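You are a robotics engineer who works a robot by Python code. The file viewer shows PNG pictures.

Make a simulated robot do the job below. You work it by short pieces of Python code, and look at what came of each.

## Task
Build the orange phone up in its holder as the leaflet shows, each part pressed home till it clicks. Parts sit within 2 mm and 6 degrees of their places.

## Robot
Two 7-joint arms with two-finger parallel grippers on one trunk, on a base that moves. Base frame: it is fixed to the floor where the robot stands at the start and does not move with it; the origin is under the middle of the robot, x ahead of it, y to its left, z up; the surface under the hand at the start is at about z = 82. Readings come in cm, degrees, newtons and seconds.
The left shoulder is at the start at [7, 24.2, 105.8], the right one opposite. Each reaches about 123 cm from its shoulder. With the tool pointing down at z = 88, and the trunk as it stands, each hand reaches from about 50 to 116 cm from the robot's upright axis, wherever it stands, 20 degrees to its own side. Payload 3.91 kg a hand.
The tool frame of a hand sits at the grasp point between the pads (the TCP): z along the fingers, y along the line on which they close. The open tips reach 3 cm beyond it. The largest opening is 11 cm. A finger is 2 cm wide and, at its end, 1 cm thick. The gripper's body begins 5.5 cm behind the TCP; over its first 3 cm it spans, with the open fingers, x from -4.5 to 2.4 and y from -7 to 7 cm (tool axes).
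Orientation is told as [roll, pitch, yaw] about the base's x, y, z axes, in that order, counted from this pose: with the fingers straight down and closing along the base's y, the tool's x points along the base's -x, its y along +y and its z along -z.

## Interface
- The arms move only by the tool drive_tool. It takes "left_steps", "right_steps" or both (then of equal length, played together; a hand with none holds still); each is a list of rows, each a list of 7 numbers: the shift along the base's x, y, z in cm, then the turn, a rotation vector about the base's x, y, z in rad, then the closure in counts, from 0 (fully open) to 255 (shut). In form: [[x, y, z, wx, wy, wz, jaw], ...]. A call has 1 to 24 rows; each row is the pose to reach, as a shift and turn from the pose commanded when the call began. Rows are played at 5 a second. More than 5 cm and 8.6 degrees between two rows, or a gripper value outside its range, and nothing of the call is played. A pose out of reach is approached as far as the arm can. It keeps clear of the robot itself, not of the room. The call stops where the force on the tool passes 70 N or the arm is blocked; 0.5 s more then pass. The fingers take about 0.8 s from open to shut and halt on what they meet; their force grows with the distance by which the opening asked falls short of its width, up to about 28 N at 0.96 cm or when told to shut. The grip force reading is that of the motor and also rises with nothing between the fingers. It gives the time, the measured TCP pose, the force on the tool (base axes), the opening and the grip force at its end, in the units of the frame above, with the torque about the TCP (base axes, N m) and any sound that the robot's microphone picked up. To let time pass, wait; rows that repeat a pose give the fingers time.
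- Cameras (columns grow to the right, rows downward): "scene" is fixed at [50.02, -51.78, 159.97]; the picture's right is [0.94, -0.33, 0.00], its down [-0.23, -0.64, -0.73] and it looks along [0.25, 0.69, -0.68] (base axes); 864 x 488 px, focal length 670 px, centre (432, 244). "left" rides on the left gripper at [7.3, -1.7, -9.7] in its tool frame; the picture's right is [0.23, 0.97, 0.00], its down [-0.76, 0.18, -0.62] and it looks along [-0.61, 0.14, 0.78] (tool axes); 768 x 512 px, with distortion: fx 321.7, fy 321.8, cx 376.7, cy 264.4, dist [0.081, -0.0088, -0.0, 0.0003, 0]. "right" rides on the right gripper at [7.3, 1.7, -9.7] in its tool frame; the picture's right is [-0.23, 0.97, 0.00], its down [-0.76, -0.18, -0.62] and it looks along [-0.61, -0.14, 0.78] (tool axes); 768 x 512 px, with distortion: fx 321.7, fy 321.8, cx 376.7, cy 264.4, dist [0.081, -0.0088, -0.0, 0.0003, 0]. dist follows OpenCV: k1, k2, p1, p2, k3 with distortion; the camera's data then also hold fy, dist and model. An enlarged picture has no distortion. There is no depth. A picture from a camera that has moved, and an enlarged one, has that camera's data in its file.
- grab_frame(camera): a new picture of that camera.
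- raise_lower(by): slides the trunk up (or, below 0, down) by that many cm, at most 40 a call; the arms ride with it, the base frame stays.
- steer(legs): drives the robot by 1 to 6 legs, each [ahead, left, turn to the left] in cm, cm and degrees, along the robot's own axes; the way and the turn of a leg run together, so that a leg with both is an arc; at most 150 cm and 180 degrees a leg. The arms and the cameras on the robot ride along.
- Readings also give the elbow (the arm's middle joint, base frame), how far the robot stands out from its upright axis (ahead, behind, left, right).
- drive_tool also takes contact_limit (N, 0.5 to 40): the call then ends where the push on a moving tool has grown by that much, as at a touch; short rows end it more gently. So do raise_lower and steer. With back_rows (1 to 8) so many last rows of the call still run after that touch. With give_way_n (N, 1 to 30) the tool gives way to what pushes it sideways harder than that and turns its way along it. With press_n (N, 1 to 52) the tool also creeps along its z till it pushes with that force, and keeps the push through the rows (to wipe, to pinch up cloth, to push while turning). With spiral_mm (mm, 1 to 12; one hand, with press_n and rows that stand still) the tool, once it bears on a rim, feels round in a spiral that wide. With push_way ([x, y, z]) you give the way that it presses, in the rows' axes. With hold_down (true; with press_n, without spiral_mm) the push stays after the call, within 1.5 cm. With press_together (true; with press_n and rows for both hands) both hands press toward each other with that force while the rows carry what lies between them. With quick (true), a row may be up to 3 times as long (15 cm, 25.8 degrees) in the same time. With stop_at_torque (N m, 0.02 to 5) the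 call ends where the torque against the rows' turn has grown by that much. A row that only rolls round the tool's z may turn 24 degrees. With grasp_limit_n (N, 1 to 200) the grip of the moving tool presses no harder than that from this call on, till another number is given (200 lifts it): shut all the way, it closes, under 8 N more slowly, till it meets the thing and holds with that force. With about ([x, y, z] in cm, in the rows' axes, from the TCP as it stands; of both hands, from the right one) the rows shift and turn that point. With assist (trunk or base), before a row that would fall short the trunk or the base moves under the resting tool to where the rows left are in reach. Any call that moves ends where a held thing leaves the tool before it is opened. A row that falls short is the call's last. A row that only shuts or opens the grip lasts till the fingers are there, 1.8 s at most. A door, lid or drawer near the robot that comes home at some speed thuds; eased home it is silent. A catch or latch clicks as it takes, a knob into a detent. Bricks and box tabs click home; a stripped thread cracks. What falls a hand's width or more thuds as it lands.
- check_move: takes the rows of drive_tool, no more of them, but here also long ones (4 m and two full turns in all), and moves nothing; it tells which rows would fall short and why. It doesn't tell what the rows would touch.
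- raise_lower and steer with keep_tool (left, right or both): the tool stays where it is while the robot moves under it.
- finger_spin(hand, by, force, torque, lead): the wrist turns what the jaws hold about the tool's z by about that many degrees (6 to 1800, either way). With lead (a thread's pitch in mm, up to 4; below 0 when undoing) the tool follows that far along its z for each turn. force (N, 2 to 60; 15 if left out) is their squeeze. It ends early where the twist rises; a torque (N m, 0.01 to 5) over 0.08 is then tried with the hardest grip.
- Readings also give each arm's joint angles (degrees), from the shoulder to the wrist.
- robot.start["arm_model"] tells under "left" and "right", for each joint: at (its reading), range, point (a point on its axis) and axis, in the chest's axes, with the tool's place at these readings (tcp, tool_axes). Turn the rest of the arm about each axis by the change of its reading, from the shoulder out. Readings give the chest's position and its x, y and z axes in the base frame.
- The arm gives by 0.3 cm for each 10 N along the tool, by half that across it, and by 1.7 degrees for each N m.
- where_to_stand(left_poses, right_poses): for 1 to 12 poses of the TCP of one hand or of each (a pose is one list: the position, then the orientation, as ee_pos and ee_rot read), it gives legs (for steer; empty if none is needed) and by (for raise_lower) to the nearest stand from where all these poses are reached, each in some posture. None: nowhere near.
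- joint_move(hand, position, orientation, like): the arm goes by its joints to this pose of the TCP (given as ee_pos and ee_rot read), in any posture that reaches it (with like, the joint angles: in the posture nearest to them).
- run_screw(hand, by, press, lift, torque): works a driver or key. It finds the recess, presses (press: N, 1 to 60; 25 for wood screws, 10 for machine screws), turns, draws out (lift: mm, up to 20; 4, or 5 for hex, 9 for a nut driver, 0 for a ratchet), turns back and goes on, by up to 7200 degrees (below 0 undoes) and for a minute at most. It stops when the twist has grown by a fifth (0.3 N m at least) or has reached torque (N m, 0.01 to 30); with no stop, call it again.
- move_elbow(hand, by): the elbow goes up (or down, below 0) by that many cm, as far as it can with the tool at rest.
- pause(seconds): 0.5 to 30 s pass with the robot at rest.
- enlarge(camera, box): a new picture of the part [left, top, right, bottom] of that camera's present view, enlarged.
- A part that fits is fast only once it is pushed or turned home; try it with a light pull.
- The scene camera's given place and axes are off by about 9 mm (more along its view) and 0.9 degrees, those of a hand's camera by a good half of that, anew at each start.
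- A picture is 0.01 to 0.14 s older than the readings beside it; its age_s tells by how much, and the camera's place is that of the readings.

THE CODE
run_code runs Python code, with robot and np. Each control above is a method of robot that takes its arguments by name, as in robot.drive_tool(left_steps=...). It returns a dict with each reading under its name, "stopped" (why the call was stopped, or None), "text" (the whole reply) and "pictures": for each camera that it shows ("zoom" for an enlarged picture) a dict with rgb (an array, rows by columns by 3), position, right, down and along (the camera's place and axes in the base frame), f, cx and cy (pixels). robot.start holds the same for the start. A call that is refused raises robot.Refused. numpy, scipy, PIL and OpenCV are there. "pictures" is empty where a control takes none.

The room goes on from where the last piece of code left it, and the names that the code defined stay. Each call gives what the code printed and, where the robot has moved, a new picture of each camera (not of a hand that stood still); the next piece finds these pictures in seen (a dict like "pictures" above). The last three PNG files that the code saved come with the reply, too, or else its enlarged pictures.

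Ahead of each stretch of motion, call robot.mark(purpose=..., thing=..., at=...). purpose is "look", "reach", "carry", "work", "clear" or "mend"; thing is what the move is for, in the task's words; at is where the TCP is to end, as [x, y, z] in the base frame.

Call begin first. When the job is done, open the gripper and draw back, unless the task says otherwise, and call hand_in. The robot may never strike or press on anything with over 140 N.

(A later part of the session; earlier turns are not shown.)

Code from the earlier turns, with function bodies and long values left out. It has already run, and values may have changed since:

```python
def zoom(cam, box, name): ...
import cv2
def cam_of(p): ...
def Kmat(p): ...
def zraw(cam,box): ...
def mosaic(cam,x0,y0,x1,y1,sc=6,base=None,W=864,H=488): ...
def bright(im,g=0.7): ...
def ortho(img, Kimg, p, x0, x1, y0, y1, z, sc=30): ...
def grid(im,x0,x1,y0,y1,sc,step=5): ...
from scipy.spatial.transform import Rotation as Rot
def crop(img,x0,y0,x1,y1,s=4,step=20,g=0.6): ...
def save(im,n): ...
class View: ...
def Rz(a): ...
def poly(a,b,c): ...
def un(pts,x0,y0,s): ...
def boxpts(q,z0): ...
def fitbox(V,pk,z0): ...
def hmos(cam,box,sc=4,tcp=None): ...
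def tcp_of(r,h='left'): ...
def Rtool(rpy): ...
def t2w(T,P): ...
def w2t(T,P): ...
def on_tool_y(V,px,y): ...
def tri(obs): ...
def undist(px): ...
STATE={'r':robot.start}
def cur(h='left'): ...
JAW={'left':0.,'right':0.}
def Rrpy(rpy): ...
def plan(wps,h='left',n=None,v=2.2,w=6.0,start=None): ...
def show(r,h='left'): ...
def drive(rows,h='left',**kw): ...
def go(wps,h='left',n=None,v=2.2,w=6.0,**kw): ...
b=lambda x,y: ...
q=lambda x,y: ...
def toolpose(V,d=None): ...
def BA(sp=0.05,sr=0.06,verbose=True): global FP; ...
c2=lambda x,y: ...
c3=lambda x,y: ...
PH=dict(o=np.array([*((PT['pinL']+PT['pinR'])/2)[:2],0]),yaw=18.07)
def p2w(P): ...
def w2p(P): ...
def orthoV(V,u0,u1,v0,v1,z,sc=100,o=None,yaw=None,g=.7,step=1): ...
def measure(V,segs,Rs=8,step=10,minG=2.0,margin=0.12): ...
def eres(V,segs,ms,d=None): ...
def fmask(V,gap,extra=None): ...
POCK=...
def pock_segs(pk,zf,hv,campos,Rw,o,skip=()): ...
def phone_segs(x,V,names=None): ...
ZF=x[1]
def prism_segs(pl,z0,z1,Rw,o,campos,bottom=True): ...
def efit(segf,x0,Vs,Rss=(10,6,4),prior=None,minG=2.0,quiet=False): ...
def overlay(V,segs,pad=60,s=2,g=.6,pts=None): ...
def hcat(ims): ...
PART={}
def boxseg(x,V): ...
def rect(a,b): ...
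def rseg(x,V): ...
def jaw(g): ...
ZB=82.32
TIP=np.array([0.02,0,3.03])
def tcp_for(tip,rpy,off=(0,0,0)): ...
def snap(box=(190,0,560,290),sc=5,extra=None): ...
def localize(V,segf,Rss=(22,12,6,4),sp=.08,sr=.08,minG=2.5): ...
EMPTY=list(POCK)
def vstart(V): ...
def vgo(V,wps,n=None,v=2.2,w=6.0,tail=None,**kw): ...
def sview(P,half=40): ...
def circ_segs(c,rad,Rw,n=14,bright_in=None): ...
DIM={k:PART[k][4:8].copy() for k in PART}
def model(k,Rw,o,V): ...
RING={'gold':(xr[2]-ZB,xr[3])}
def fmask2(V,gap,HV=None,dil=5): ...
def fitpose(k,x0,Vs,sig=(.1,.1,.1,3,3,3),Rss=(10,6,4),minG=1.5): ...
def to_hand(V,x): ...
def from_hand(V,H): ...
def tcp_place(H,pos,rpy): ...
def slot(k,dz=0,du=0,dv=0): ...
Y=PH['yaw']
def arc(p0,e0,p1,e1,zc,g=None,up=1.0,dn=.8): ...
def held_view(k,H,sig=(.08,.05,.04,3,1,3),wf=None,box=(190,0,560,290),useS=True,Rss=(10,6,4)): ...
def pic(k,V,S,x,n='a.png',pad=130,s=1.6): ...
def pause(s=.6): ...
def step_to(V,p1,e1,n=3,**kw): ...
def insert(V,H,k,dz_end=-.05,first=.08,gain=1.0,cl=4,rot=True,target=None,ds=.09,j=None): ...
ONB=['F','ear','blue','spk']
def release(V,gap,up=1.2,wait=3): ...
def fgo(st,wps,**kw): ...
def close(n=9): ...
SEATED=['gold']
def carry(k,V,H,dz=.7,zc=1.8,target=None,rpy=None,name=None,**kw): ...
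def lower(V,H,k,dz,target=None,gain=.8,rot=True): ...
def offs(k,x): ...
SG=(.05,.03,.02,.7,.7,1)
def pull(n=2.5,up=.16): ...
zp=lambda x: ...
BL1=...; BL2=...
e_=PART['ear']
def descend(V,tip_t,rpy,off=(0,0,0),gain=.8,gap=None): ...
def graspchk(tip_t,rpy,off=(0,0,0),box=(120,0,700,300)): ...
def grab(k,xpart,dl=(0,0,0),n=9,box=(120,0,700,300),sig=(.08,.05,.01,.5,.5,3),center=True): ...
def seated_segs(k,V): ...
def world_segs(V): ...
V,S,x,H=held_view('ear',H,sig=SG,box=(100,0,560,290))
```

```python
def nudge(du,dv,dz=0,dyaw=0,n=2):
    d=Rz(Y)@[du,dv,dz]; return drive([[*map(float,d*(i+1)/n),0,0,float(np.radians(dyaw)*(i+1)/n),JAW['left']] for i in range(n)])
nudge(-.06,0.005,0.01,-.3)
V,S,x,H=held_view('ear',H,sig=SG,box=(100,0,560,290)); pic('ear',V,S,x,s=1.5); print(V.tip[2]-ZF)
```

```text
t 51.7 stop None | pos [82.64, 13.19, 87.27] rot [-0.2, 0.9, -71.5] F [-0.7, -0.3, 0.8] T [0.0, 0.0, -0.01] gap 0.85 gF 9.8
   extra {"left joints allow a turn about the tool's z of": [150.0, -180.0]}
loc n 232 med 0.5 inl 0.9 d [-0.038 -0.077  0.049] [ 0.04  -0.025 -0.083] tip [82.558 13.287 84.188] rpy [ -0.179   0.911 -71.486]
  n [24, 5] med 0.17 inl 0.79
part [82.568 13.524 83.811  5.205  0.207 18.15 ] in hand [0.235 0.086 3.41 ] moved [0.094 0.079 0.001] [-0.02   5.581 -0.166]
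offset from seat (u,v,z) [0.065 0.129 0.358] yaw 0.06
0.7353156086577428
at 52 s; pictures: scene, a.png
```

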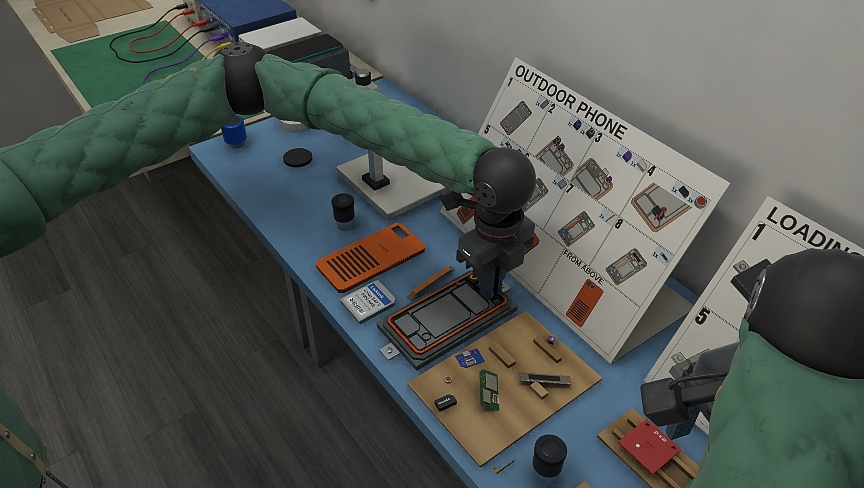

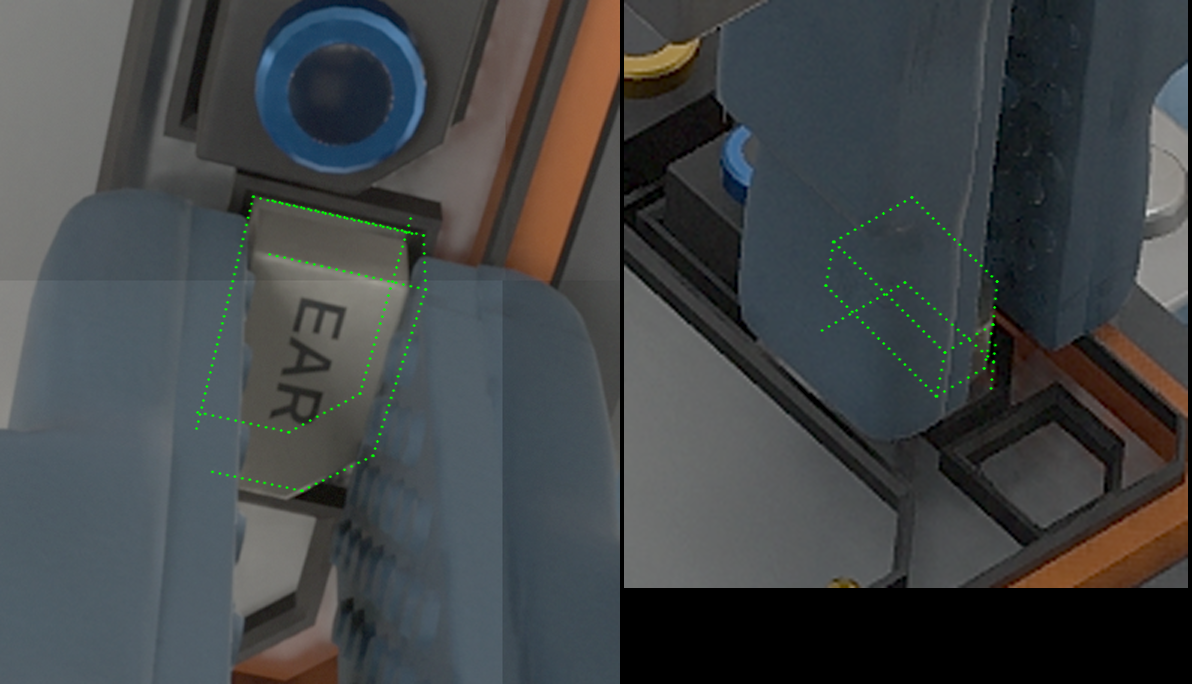

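```python
H=(np.array([.142,.004,3.405]),Rot.from_rotvec(-np.radians([-.02,5.581,-.166])).as_matrix()@H[1])
x=from_hand(V,H); print(x,offs('ear',x))
SG2=(.03,.02,.01,.3,.3,.5)
x2=fitpose('ear',x,[V],SG2,(3,)); print(x2,offs('ear',x2))
pic('ear',V,S,x,pad=90,s=2.3)
```

```text
[82.521 13.41  83.815 -0.376  0.186 17.983] [-0.016  0.035  0.362]
  n [24] med 0.05 inl 0.98
[82.521 13.409 83.814 -0.423  0.186 17.981] [-0.016  0.035  0.362]
at 52 s; pictures: a.png
```

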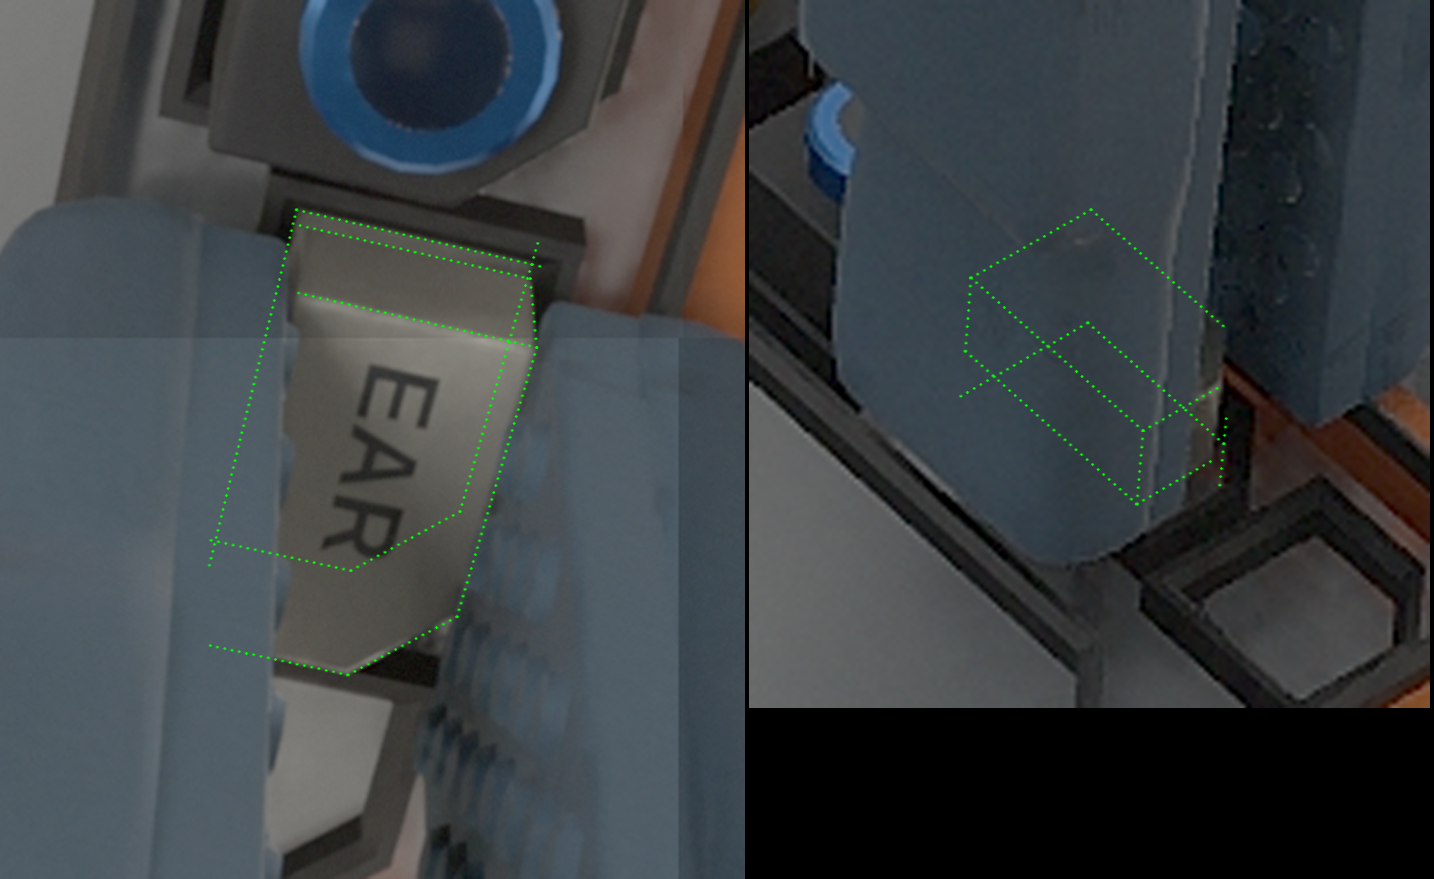

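```python
drive([[0,0,0,0,0,0,jaw(1.4)]])
def look_part(k,dz=.08,box=(100,0,560,290),sig=(.05,.05,.1,3,3,3),Rss=(8,5,3),x0=None):
    V=snap(box); a,b_,c,h=DIM[k]; hull=np.array([[*p_,z] for p_ in rect(a+.2,b_+.2) for z in (0,h+.3)])@Rz(Y).T+slot(k)
    fmask(V,V.gap,[hull]); localize(V,world_segs); S=sview(slot(k)); fmask2(V,V.gap); fmask2(S,V.gap,V,3)
    x0=np.array([*slot(k,dz),0,0,Y]) if x0 is None else x0
    x=efit(lambda x,V:topmodel(k,Rrpy(x[3:]).as_matrix(),x[:3],V),x0,[V,S],Rss,prior=lambda x:np.repeat((x-x0)/sig,4)*.5,minG=1.5)
    print('offset',offs(k,x),'rot',np.degrees(Rot.from_matrix(Rz(-Y)@Rrpy(x[3:]).as_matrix()).as_rotvec()))
    f_=lambda V:topmodel(k,Rrpy(x[3:]).as_matrix(),x[:3],V)
    sc=1.5 if a<2 else .8
    save(hcat([overlay(V,f_(V),130,sc),overlay(S,f_(S),65,2*sc)]),'a.png'); return V,S,x
def topmodel(k,Rw,o,V):
    a,b_,c,h=DIM[k]; return prism_segs(poly(a,b_,c),0,h,Rw,o,V.pose()[1],bottom=False)
V,S,x=look_part('ear')
```

```text
t 52.3 stop None | pos [82.63, 13.16, 87.28] rot [-0.3, 0.9, -71.5] F [-0.5, 0.8, 1.5] T [0.01, 0.04, 0.0] gap 1.31 gF 0.0
   extra {'left_mean force': [-0.49, -0.03, 0.95], 'right_mean force': [0.24, 0.03, -0.14], "left joints allow a turn about the tool's z of": [150.0, -180.0]}
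loc n 228 med 0.49 inl 0.91 d [-0.149 -0.066  0.021] [ 0.02   0.012 -0.114] tip [82.52  13.267 84.18 ] rpy [ -0.263   0.87  -71.521]
  n [33, 1] med 0.13 inl 0.98
offset [-0.015  0.012  0.115] rot [-1.056  0.036  0.21 ]
at 52 s; pictures: scene, left, a.png
```

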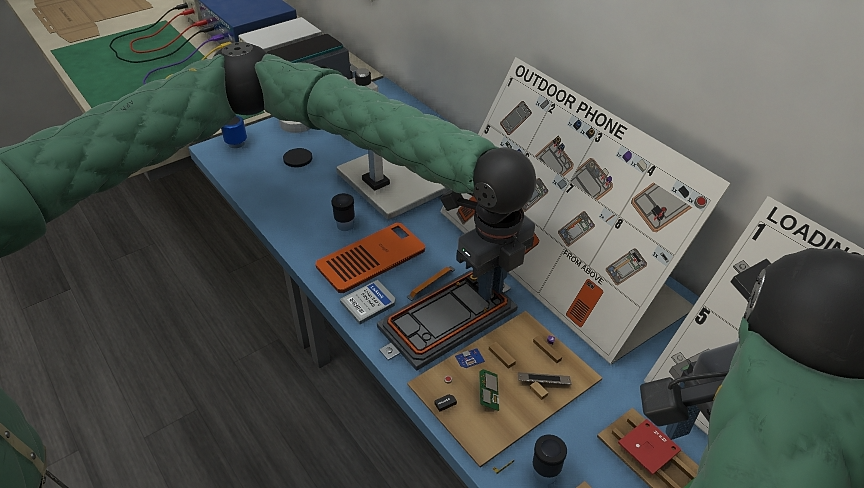

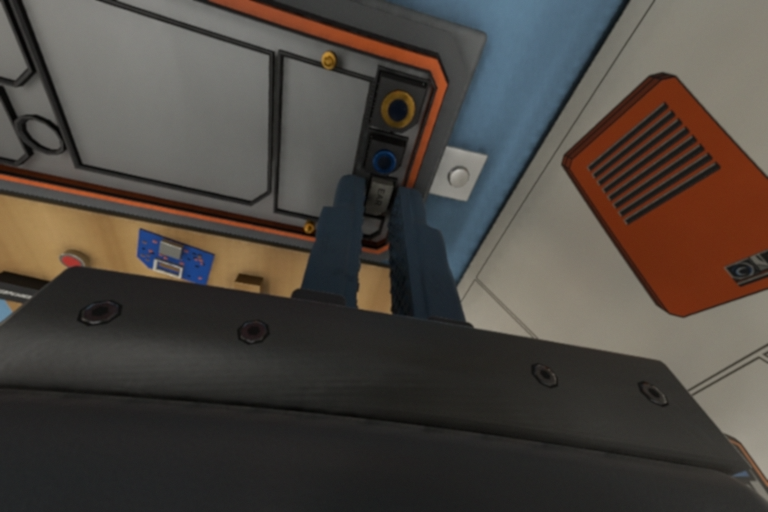

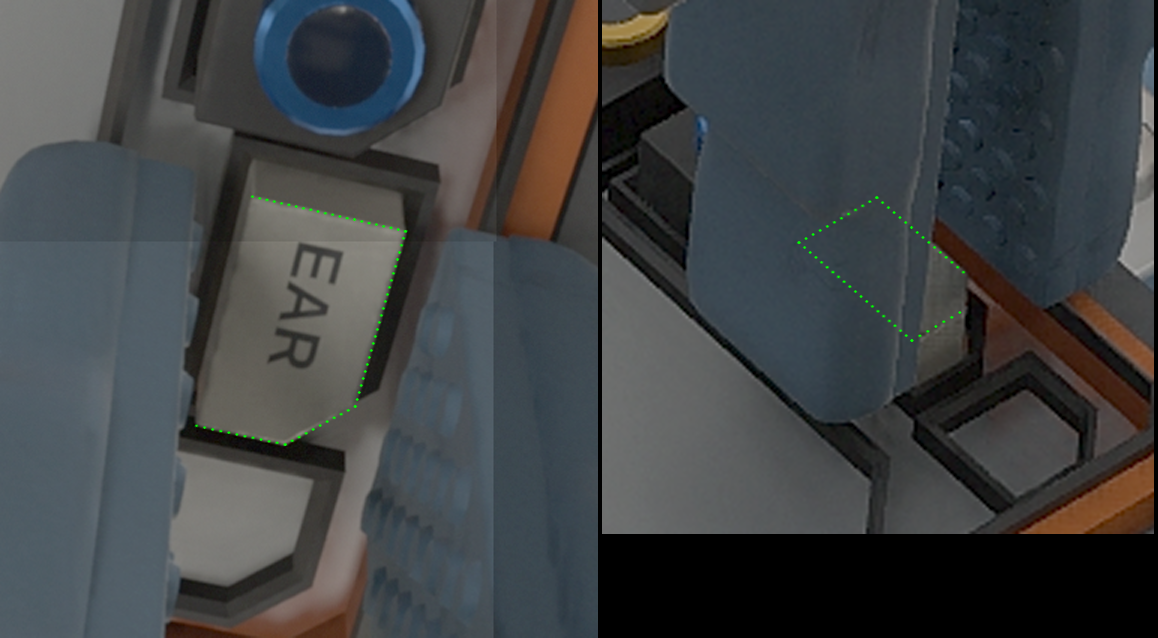

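```python
def press_at(V,uv,ztop,name,rpy=None,hover=.35,over=.25,cl=7,gap=0,lift=None):
    """uv: tip centre in phone axes; ztop: part's top above the floor when seated"""
    p0,e0=vstart(V); rpy=[0,0,e0[2]] if rpy is None else rpy
    p1=tcp_for(p2w([*uv,ZF+ztop+.1+hover])[0],rpy); zt=max(p1[2],p0[2]+.3) if lift is None else p0[2]+lift
    robot.mark(purpose='work',thing=name,at=(p1-[0,0,hover+.1]).tolist())
    wps=[([p0[0],p0[1],zt],e0,None),([p1[0],p1[1],zt],rpy,gap)]+([(p1,rpy,gap)] if zt>p1[2]+.05 else [])
    vgo(V,wps,v=.45 if np.linalg.norm((p1-p0)[:2])<1.2 else .8)
    V=snap((100,0,600,290)); localize(V,world_segs); t=w2p(V.tip)[0]-[0,0,ZF]; print('tip in phone',t)
    d=Rz(Y)@[*((np.array(uv)-t[:2])*.7),0]; tot=ztop-over-t[2]
    zs=np.linspace(0,tot,int(np.ceil(-tot/.09))+1)[1:]
    r=drive([[float(d[0]),float(d[1]),float(z),0,0,0,JAW['left']] for z in zs],contact_limit=cl)
    V=snap((100,0,600,290)); localize(V,world_segs); print('tip in phone',w2p(V.tip)[0]-[0,0,ZF]); return V,r
EMPTY.remove('ear')
V,r=press_at(V,(2.5,-1.3),.6,'white earpiece',rpy=[0,0,Y-90],over=.17)
S=sview(slot('ear')); save(overlay(S,seated_segs('ear',S),80,3),'a.png')
```

```text
t 53.4 stop None | pos [82.14, 13.24, 87.45] rot [0.2, -0.3, -72.1] F [-0.3, 0.1, -0.3] T [0.01, 0.0, -0.02] gap 0.0 gF 13.1
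   extra {"left joints allow a turn about the tool's z of": [150.0, -180.0]}
loc n 237 med 0.54 inl 0.85 d [-0.069 -0.167  0.075] [-0.136  0.07  -0.083] tip [82.244 13.178 84.46 ] rpy [  0.391  -0.316 -71.978]
tip in phone [ 2.518 -1.245  1.007]
t 54.9 stop None | pos [82.45, 13.03, 87.2] rot [0.2, -0.2, -71.9] F [-0.8, 2.9, 3.4] T [0.07, 0.04, 0.02] gap 0.0 gF 13.4
   extra {"left joints allow a turn about the tool's z of": [150.0, -180.0], 'heard': 'snap'}
   !! heard: snap
loc n 235 med 0.52 inl 0.88 d [-0.096 -0.227  0.06 ] [ 0.087 -0.123 -0.034] tip [82.275 13.121 84.135] rpy [  0.311  -0.229 -71.794]
tip in phone [ 2.53  -1.308  0.683]
at 55 s; pictures: scene, left, a.png
```

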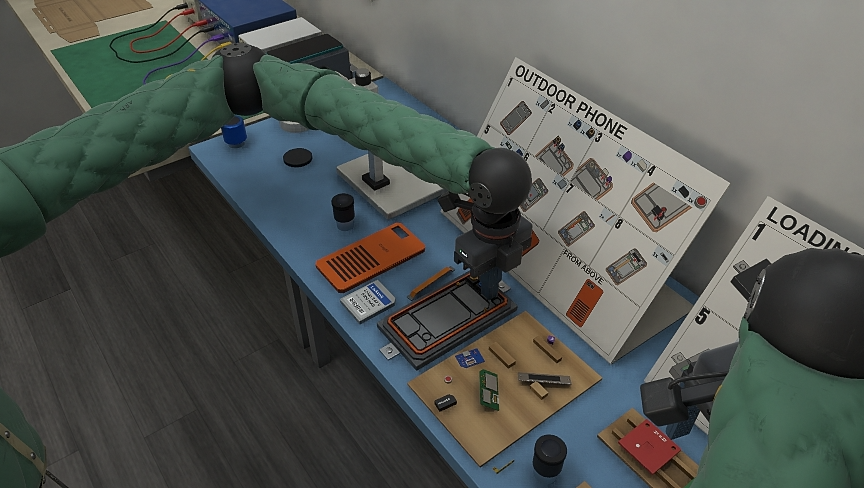

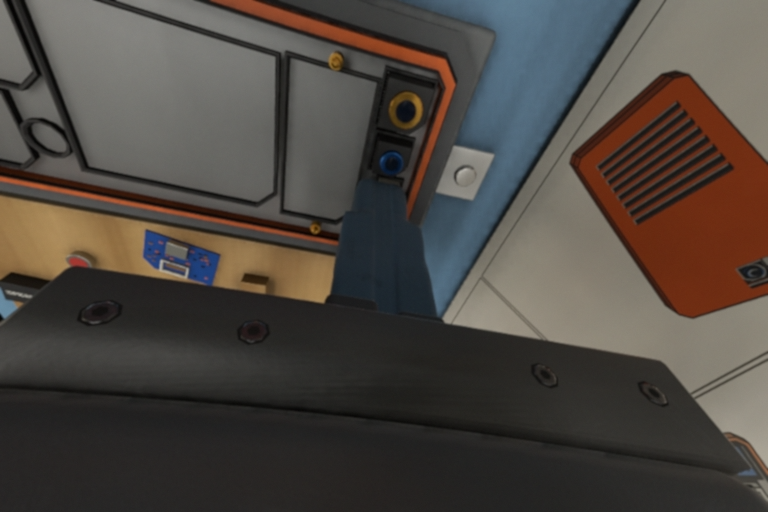

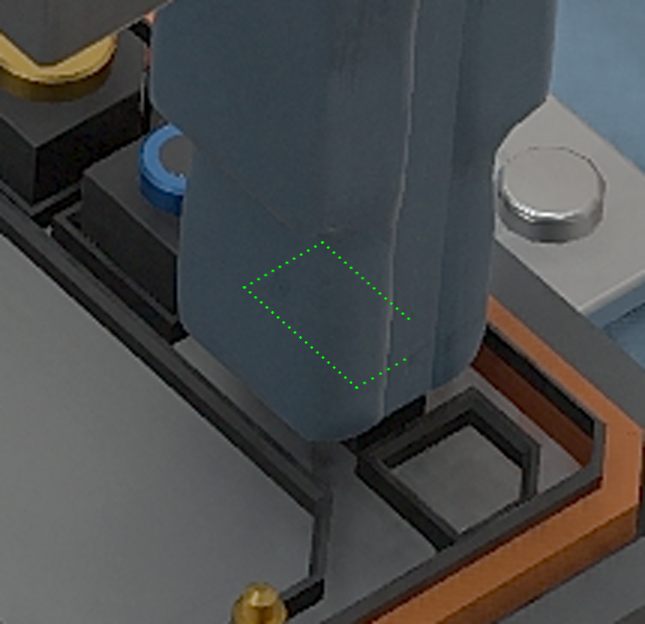

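```python
TIP=np.array([-.02,0,3.11]); SEATED.append('ear')
f_=PART['F']; rpy=[0,0,f_[3]]; off=np.array([-.72,0,0]); tip_t=np.array([f_[0],f_[1],ZB+.52])
robot.mark(purpose='reach',thing='purple front camera',at=tcp_for(tip_t,rpy,off).tolist())
st=vstart(V); p1=tcp_for([f_[0],f_[1],83.55],rpy,off)
w_=arc(*st,p1,rpy,st[0][2]+2.0,up=1.1); w_[3]=(w_[3][0],w_[3][1],1.6)
fgo(st,w_,v=1.5)
V=snap((100,0,700,300)); sg=localize(V,world_segs); V7=V
def finger_segs(V,gap,dz=0):
    tp,Rt=toolpose(V); out=[]
    for sg in (-1,1):
        P=np.array([[-1.02,sg*gap/2,TIP[2]],[.98,sg*gap/2,TIP[2]],[.98,sg*(gap/2+1.05),TIP[2]],[-1.02,sg*(gap/2+1.05),TIP[2]]])@Rt.T+tp+[0,0,dz]
        out+=[(P[i],P[(i+1)%4],None) for i in range(4)]
    return out
print(((np.array([s_[0] for s_ in finger_segs(V,V.gap)])-BL2[:3])@Rz(BL2[3]))[:,:2]-[BL2[4]/2,BL2[5]/2])
save(cv2.resize(overlay(V,sg+finger_segs(V,V.gap),900,1),None,fx=.55,fy=.55,interpolation=cv2.INTER_AREA),'a.png')
```

```text
t 57.8 stop None | pos [88.46, 3.02, 86.48] rot [-0.2, 0.2, -130.8] F [0.0, 0.5, -0.7] T [-0.04, 0.01, 0.0] gap 1.42 gF 0.1
   extra {"left joints allow a turn about the tool's z of": [90.0, -240.0]}
loc n 75 med 0.46 inl 0.93 d [ 0.037 -0.015  0.169] [-0.005  0.034 -0.041] tip [88.467  3.186 83.286] rpy [  -0.22     0.293 -130.71 ]
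[[ 0.645 -1.059]
 [ 2.354 -0.02 ]
 [ 1.808  0.877]
 [ 0.099 -0.162]
 [ 1.383 -2.272]
 [ 3.092 -1.233]
 [ 3.638 -2.13 ]
 [ 1.929 -3.169]]
at 58 s; pictures: scene, left, a.png
```

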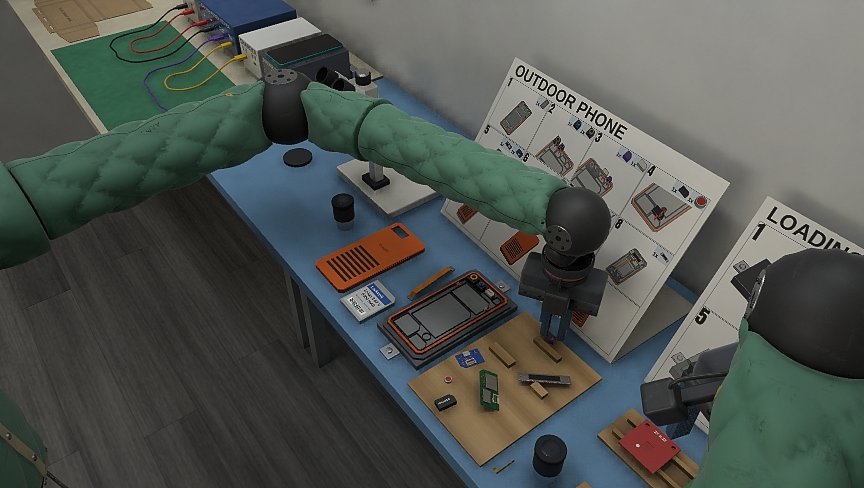

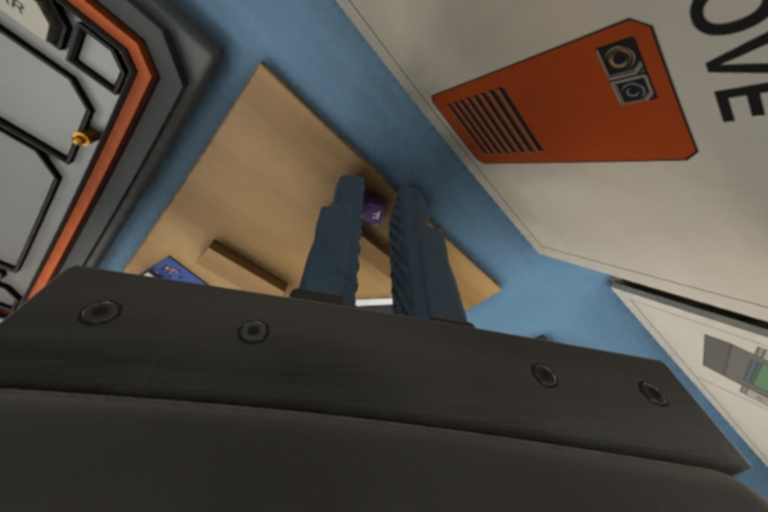

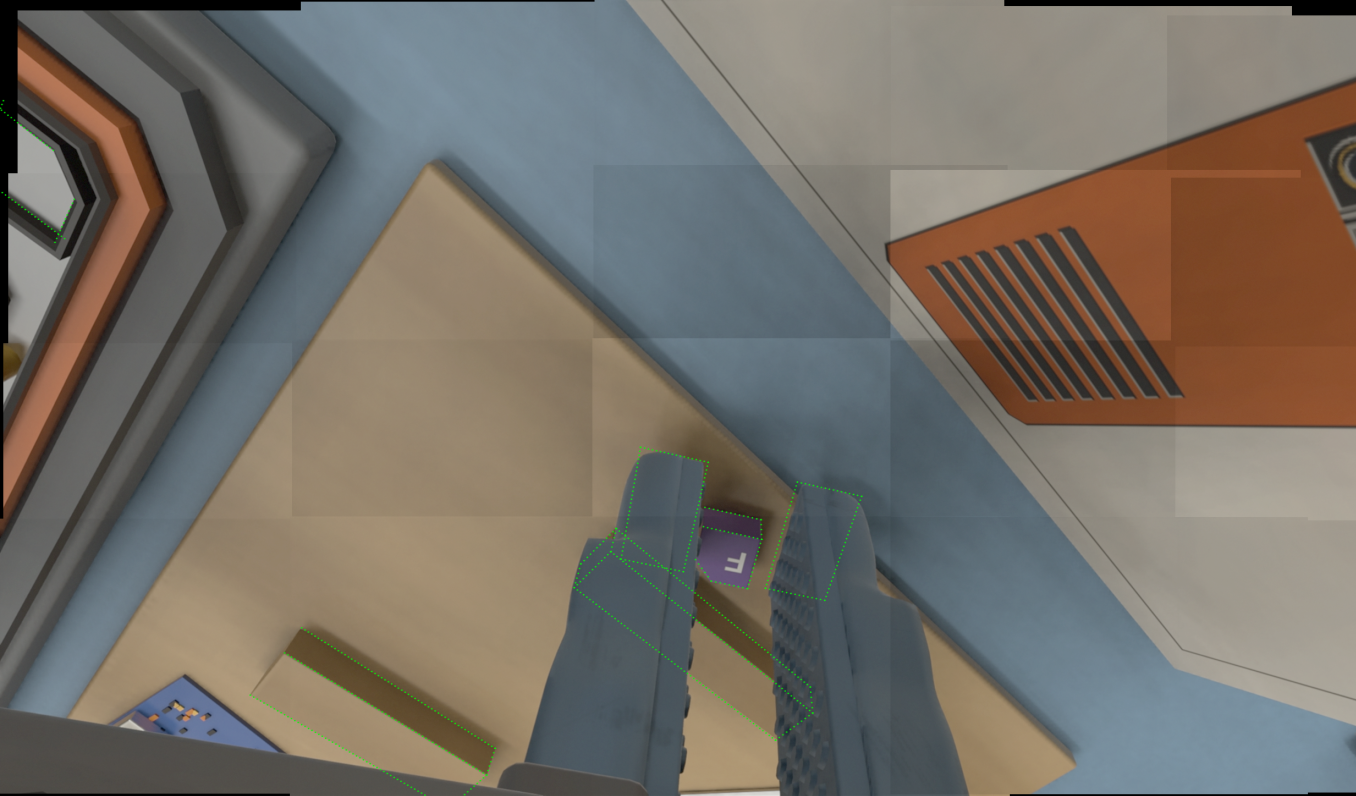

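```python
descend(V,tip_t,rpy,off); V,err=graspchk(tip_t,rpy,off,box=(20,0,560,300))
print('depth',ZB+.695-V.tip[2])
if .12<ZB+.695-V.tip[2]<.27:
    V,S,x,H=grab('F',[*f_[:3],0,0,f_[3]],box=(20,0,560,300)); print('tips above part bottom',H[0][2]-TIP[2]); pic('F',V,S,x,s=1.5)
else: save(overlay(V,boxseg(f_,V),130,1.5),'a.png')
```

```text
t 58.7 stop None | pos [88.42, 3.22, 86.07] rot [-0.1, -0.3, -131.5] F [0.2, 0.0, 0.7] T [0.03, -0.02, 0.01] gap 1.42 gF 0.2
   extra {"left joints allow a turn about the tool's z of": [90.0, -240.0]}
loc n 136 med 0.37 inl 0.8 d [0.28  0.21  0.011] [-0.047 -0.074 -0.148] tip [88.443  3.19  82.883] rpy [  -0.407   -0.095 -131.341]
err [-0.011  0.01   0.044]
depth 0.13204347787181803
t 59.5 stop None | pos [88.39, 3.25, 86.04] rot [-0.2, -0.3, -131.5] F [-0.1, 0.7, 0.2] T [0.03, 0.03, 0.0] gap 0.96 gF 9.9
   extra {'left_mean force': [-0.12, 0.25, 0.0], 'right_mean force': [0.06, 0.19, -0.41], "left joints allow a turn about the tool's z of": [90.0, -240.0]}
loc n 109 med 0.33 inl 0.83 d [ 0.276  0.038 -0.051] [-0.089 -0.084 -0.125] tip [88.402  3.219 82.878] rpy [  -0.425    0.042 -131.396]
loc n 107 med 0.3 inl 0.82 d [ 0.242  0.096 -0.025] [-0.084 -0.071 -0.142] tip [88.398  3.223 82.868] rpy [  -0.445   -0.022 -131.37 ]
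  n [22, 12] med 0.26 inl 0.93
part [  87.901    2.645   82.368    0.022    0.701 -131.772] in hand [-0.782  0.013  3.61 ] moved [-0.036  0.013 -0.057] [-0.042  0.771  0.835]
offset from seat (u,v,z) [  1.857 -10.115  -1.085] yaw -149.86
tips above part bottom 0.5001811582583144
at 60 s; pictures: scene, left, a.png
```

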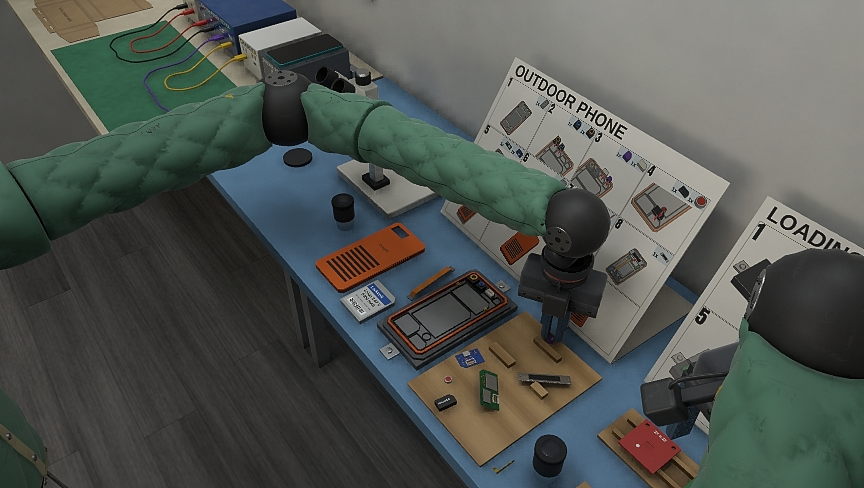

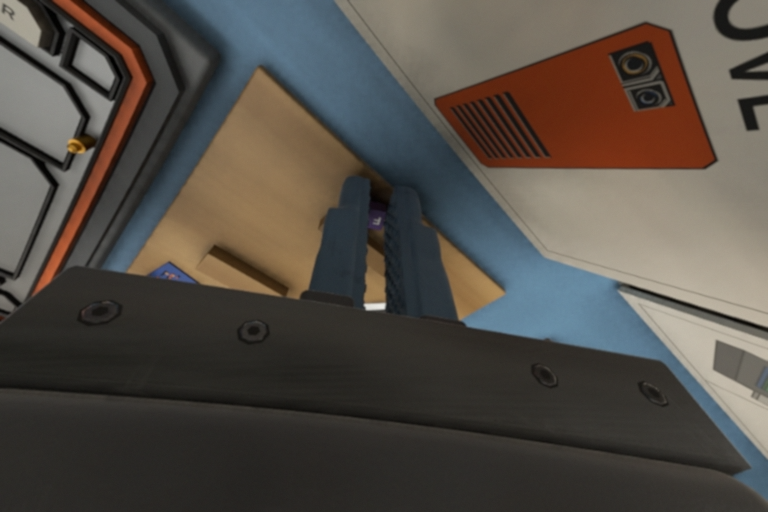

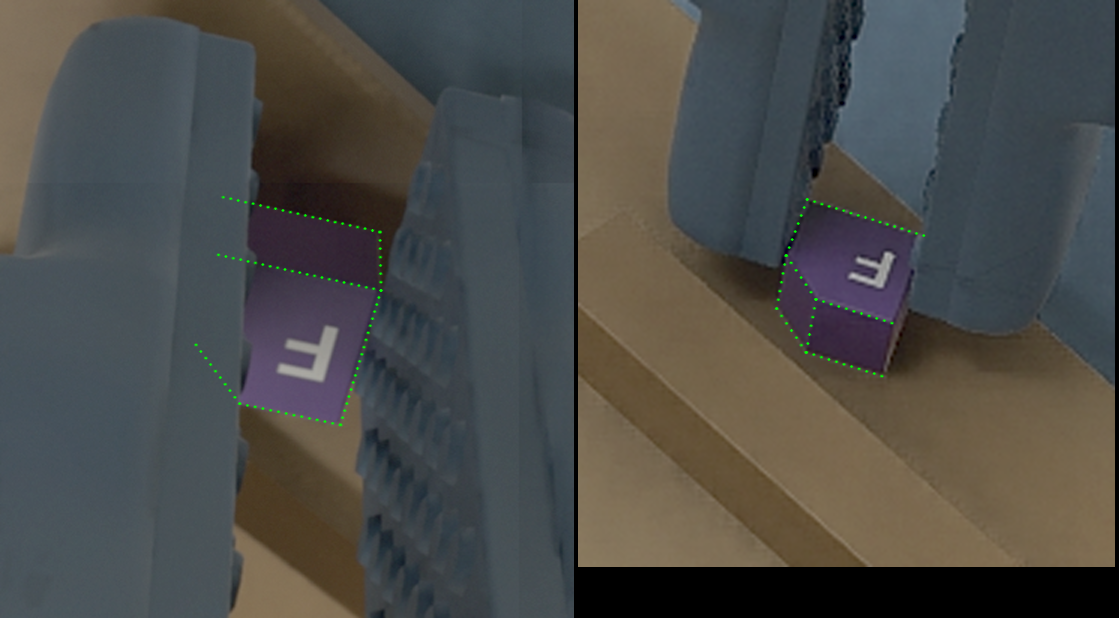

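```python
HH={}
def hv(k,H,box=(190,0,600,290),sig=None,Rss=(5,3)):
    out=held_view(k,H,sig=sig or SG2,box=box,Rss=Rss); HH.setdefault(k,[H]).append(out[3]); return out
carry('F',V,H,dz=.8,name='purple front camera')
V,S,x,H=hv('F',H)
if STATE['r']['left_finger_gap']>.85 and np.abs(offs('F',x)[:2]).max()<.3:
    lower(V,H,'F',.36,gain=.8)
    V,S,x,H=hv('F',H)
pic('F',V,S,x,s=1.5)
```

```text
[  -0.445   -0.022 -131.37 ] [-0.472 -0.722 18.491] 24 every row is in reach
t 64.7 stop None | pos [82.23, 11.33, 87.94] rot [0.2, -0.7, 18.7] F [0.2, -0.6, 0.1] T [-0.01, 0.02, 0.02] gap 0.96 gF 10.3
   extra {"left joints allow a turn about the tool's z of": [250.0, -90.0]}
loc n 236 med 0.24 inl 0.92 d [-0.213  0.01   0.007] [-0.081  0.024 -0.019] tip [82.238 11.443 84.775] rpy [ 0.078 -0.702 18.676]
  n [21, 0] med 0.13 inl 0.91
part [82.974 11.704 84.283  0.537 -1.382 18.325] in hand [-0.794  0.011  3.611] moved [-0.012 -0.002  0.001] [ 0.02  -1.406 -0.046]
offset from seat (u,v,z) [-0.015  0.026  0.831] yaw 0.24
cmd [ 0.017 -0.014 -0.471] -0.18849672892466174
t 65.6 stop None | pos [82.24, 11.45, 87.53] rot [0.3, -0.8, 18.4] F [-0.1, -0.4, 0.5] T [0.0, 0.0, 0.02] gap 0.96 gF 10.8
   extra {"left joints allow a turn about the tool's z of": [250.0, -90.0]}
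loc n 233 med 0.28 inl 0.95 d [-0.098 -0.002  0.17 ] [0.028 0.07  0.009] tip [82.331 11.445 84.368] rpy [ 0.099 -0.667 18.625]
  n [23, 0] med 0.08 inl 1.0
part [83.068 11.707 83.878  0.566 -1.468 18.243] in hand [-0.796  0.012  3.609] moved [-0.002  0.001 -0.001] [-0.006 -0.121  0.03 ]
offset from seat (u,v,z) [ 0.076 -0.001  0.425] yaw 0.15
at 66 s; pictures: scene, left, a.png
```

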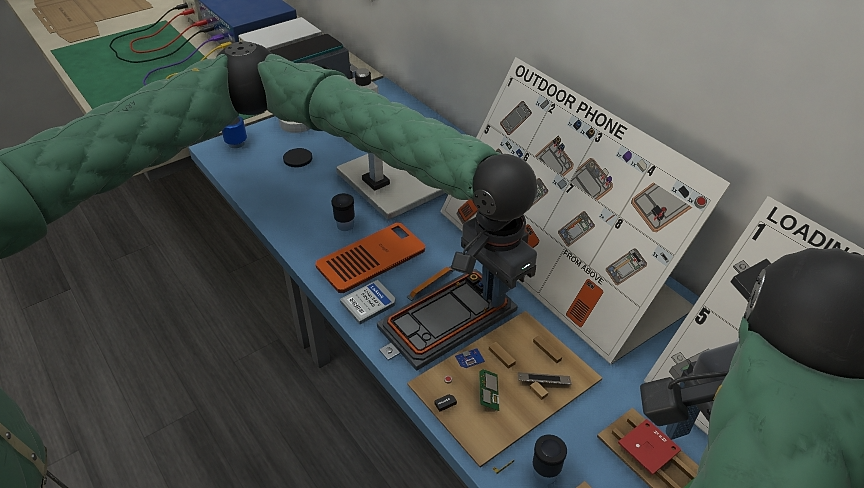

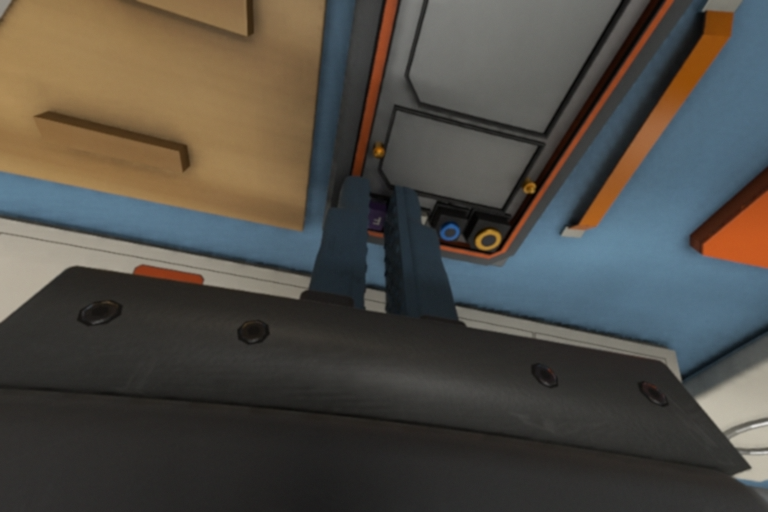

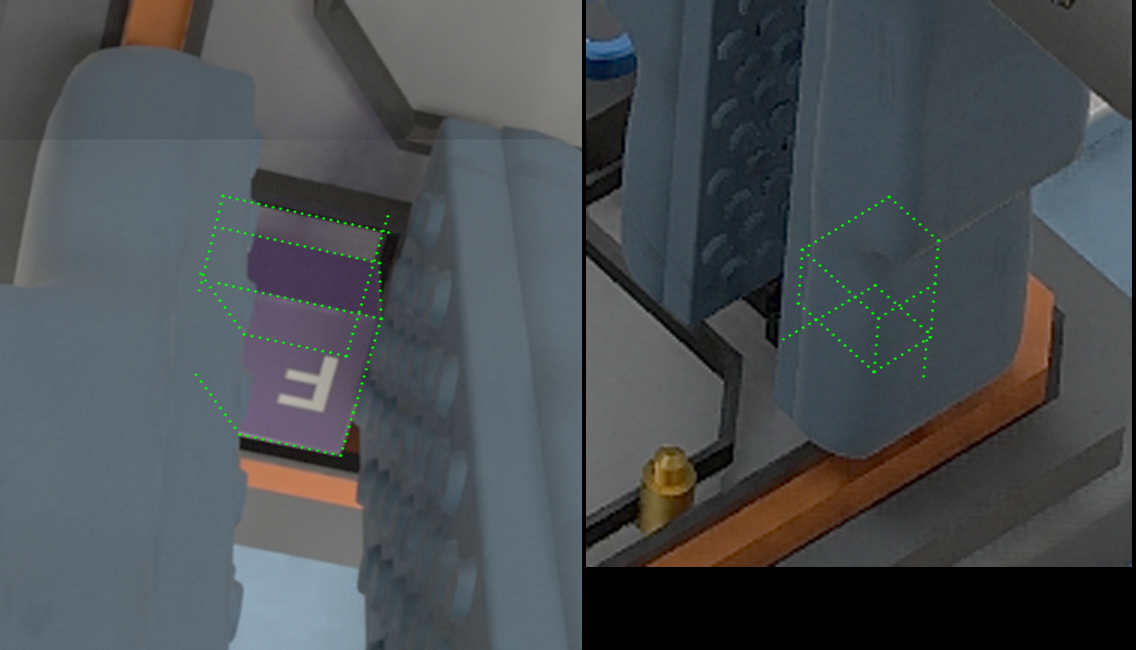

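```python
r=insert(V,H,'F',first=.07,gain=.9,dz_end=-.08,cl=3.5,ds=.07)
V,S,x,H=hv('F',H,sig=(.03,.02,.02,.5,2,.5)); pic('F',V,S,x,s=1.5); print(V.tip[2]-ZF)
```

```text
lat [-0.066 -0.019] down -0.5054311083785467
t 67.6 stop stopped in row 7 (left hand): the force on the tool changed by as much as was asked; the commanded pose now lies on the row's line, as far along as the tool got | pos [82.27, 11.33, 87.23] rot [0.3, -0.8, 18.4] F [0.1, 0.4, 2.6] T [-0.01, 0.03, 0.0] gap 0.95 gF 9.9
   extra {"left joints allow a turn about the tool's z of": [250.0, -90.0], 'stopped in row 7 (left hand)': "the force on the tool changed by as much as was asked; the commanded pose now lies on the row's line, as far along as the tool got"}
loc n 215 med 0.27 inl 0.93 d [-0.188 -0.002  0.128] [ 0.052  0.046 -0.173] tip [82.286 11.476 84.088] rpy [ 0.076 -0.688 18.696]
  n [23, 0] med 0.18 inl 0.89
part [83.004 11.721 83.595  0.557 -0.114 18.369] in hand [-0.772  0.002  3.612] moved [ 0.024 -0.01   0.003] [-0.023  1.375 -0.051]
offset from seat (u,v,z) [0.019 0.033 0.143] yaw 0.28
0.6356691681386195
at 68 s; pictures: scene, a.png
```

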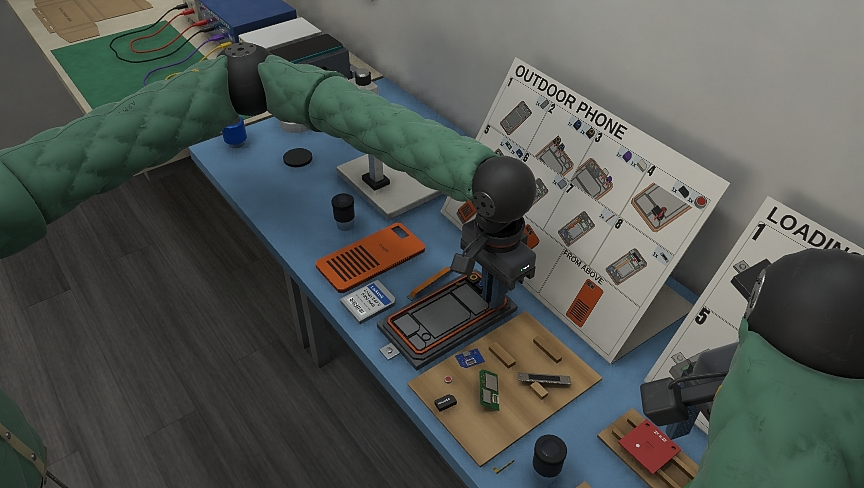

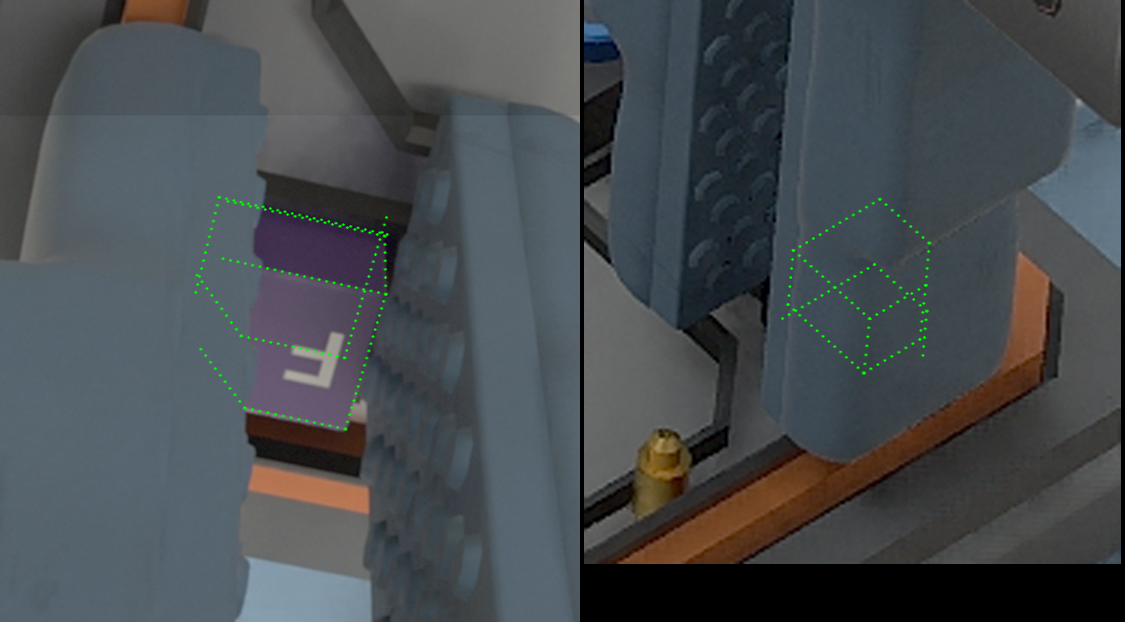

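```python
drive([[0,0,.04,0,0,0,jaw(1.5)]])
V,S,x=look_part('F',box=(190,0,600,290))
if np.abs(offs('F',x)[:2]).max()<.07 and offs('F',x)[2]<.18:
    EMPTY.remove('F')
    V,r=press_at(V,(2.35,-2.75),.7,'purple front camera',rpy=[0,0,Y],over=.15)
    S=sview(slot('F')); save(overlay(S,seated_segs('F',S),80,3),'b.png')
```

```text
t 68.3 stop None | pos [82.07, 11.4, 87.3] rot [0.0, -1.2, 18.5] F [-0.7, 1.3, -0.1] T [0.01, 0.0, -0.01] gap 1.42 gF 0.0
   extra {"left joints allow a turn about the tool's z of": [250.0, -90.0]}
loc n 198 med 0.24 inl 0.97 d [-0.242  0.044 -0.012] [-0.059 -0.042 -0.045] tip [82.233 11.495 84.186] rpy [-0.247 -1.06  18.606]
  n [28, 0] med 0.12 inl 0.98
offset [0.017 0.006 0.18 ] rot [-1.063 -1.485 -0.463]
at 68 s; pictures: scene, left, a.png
```

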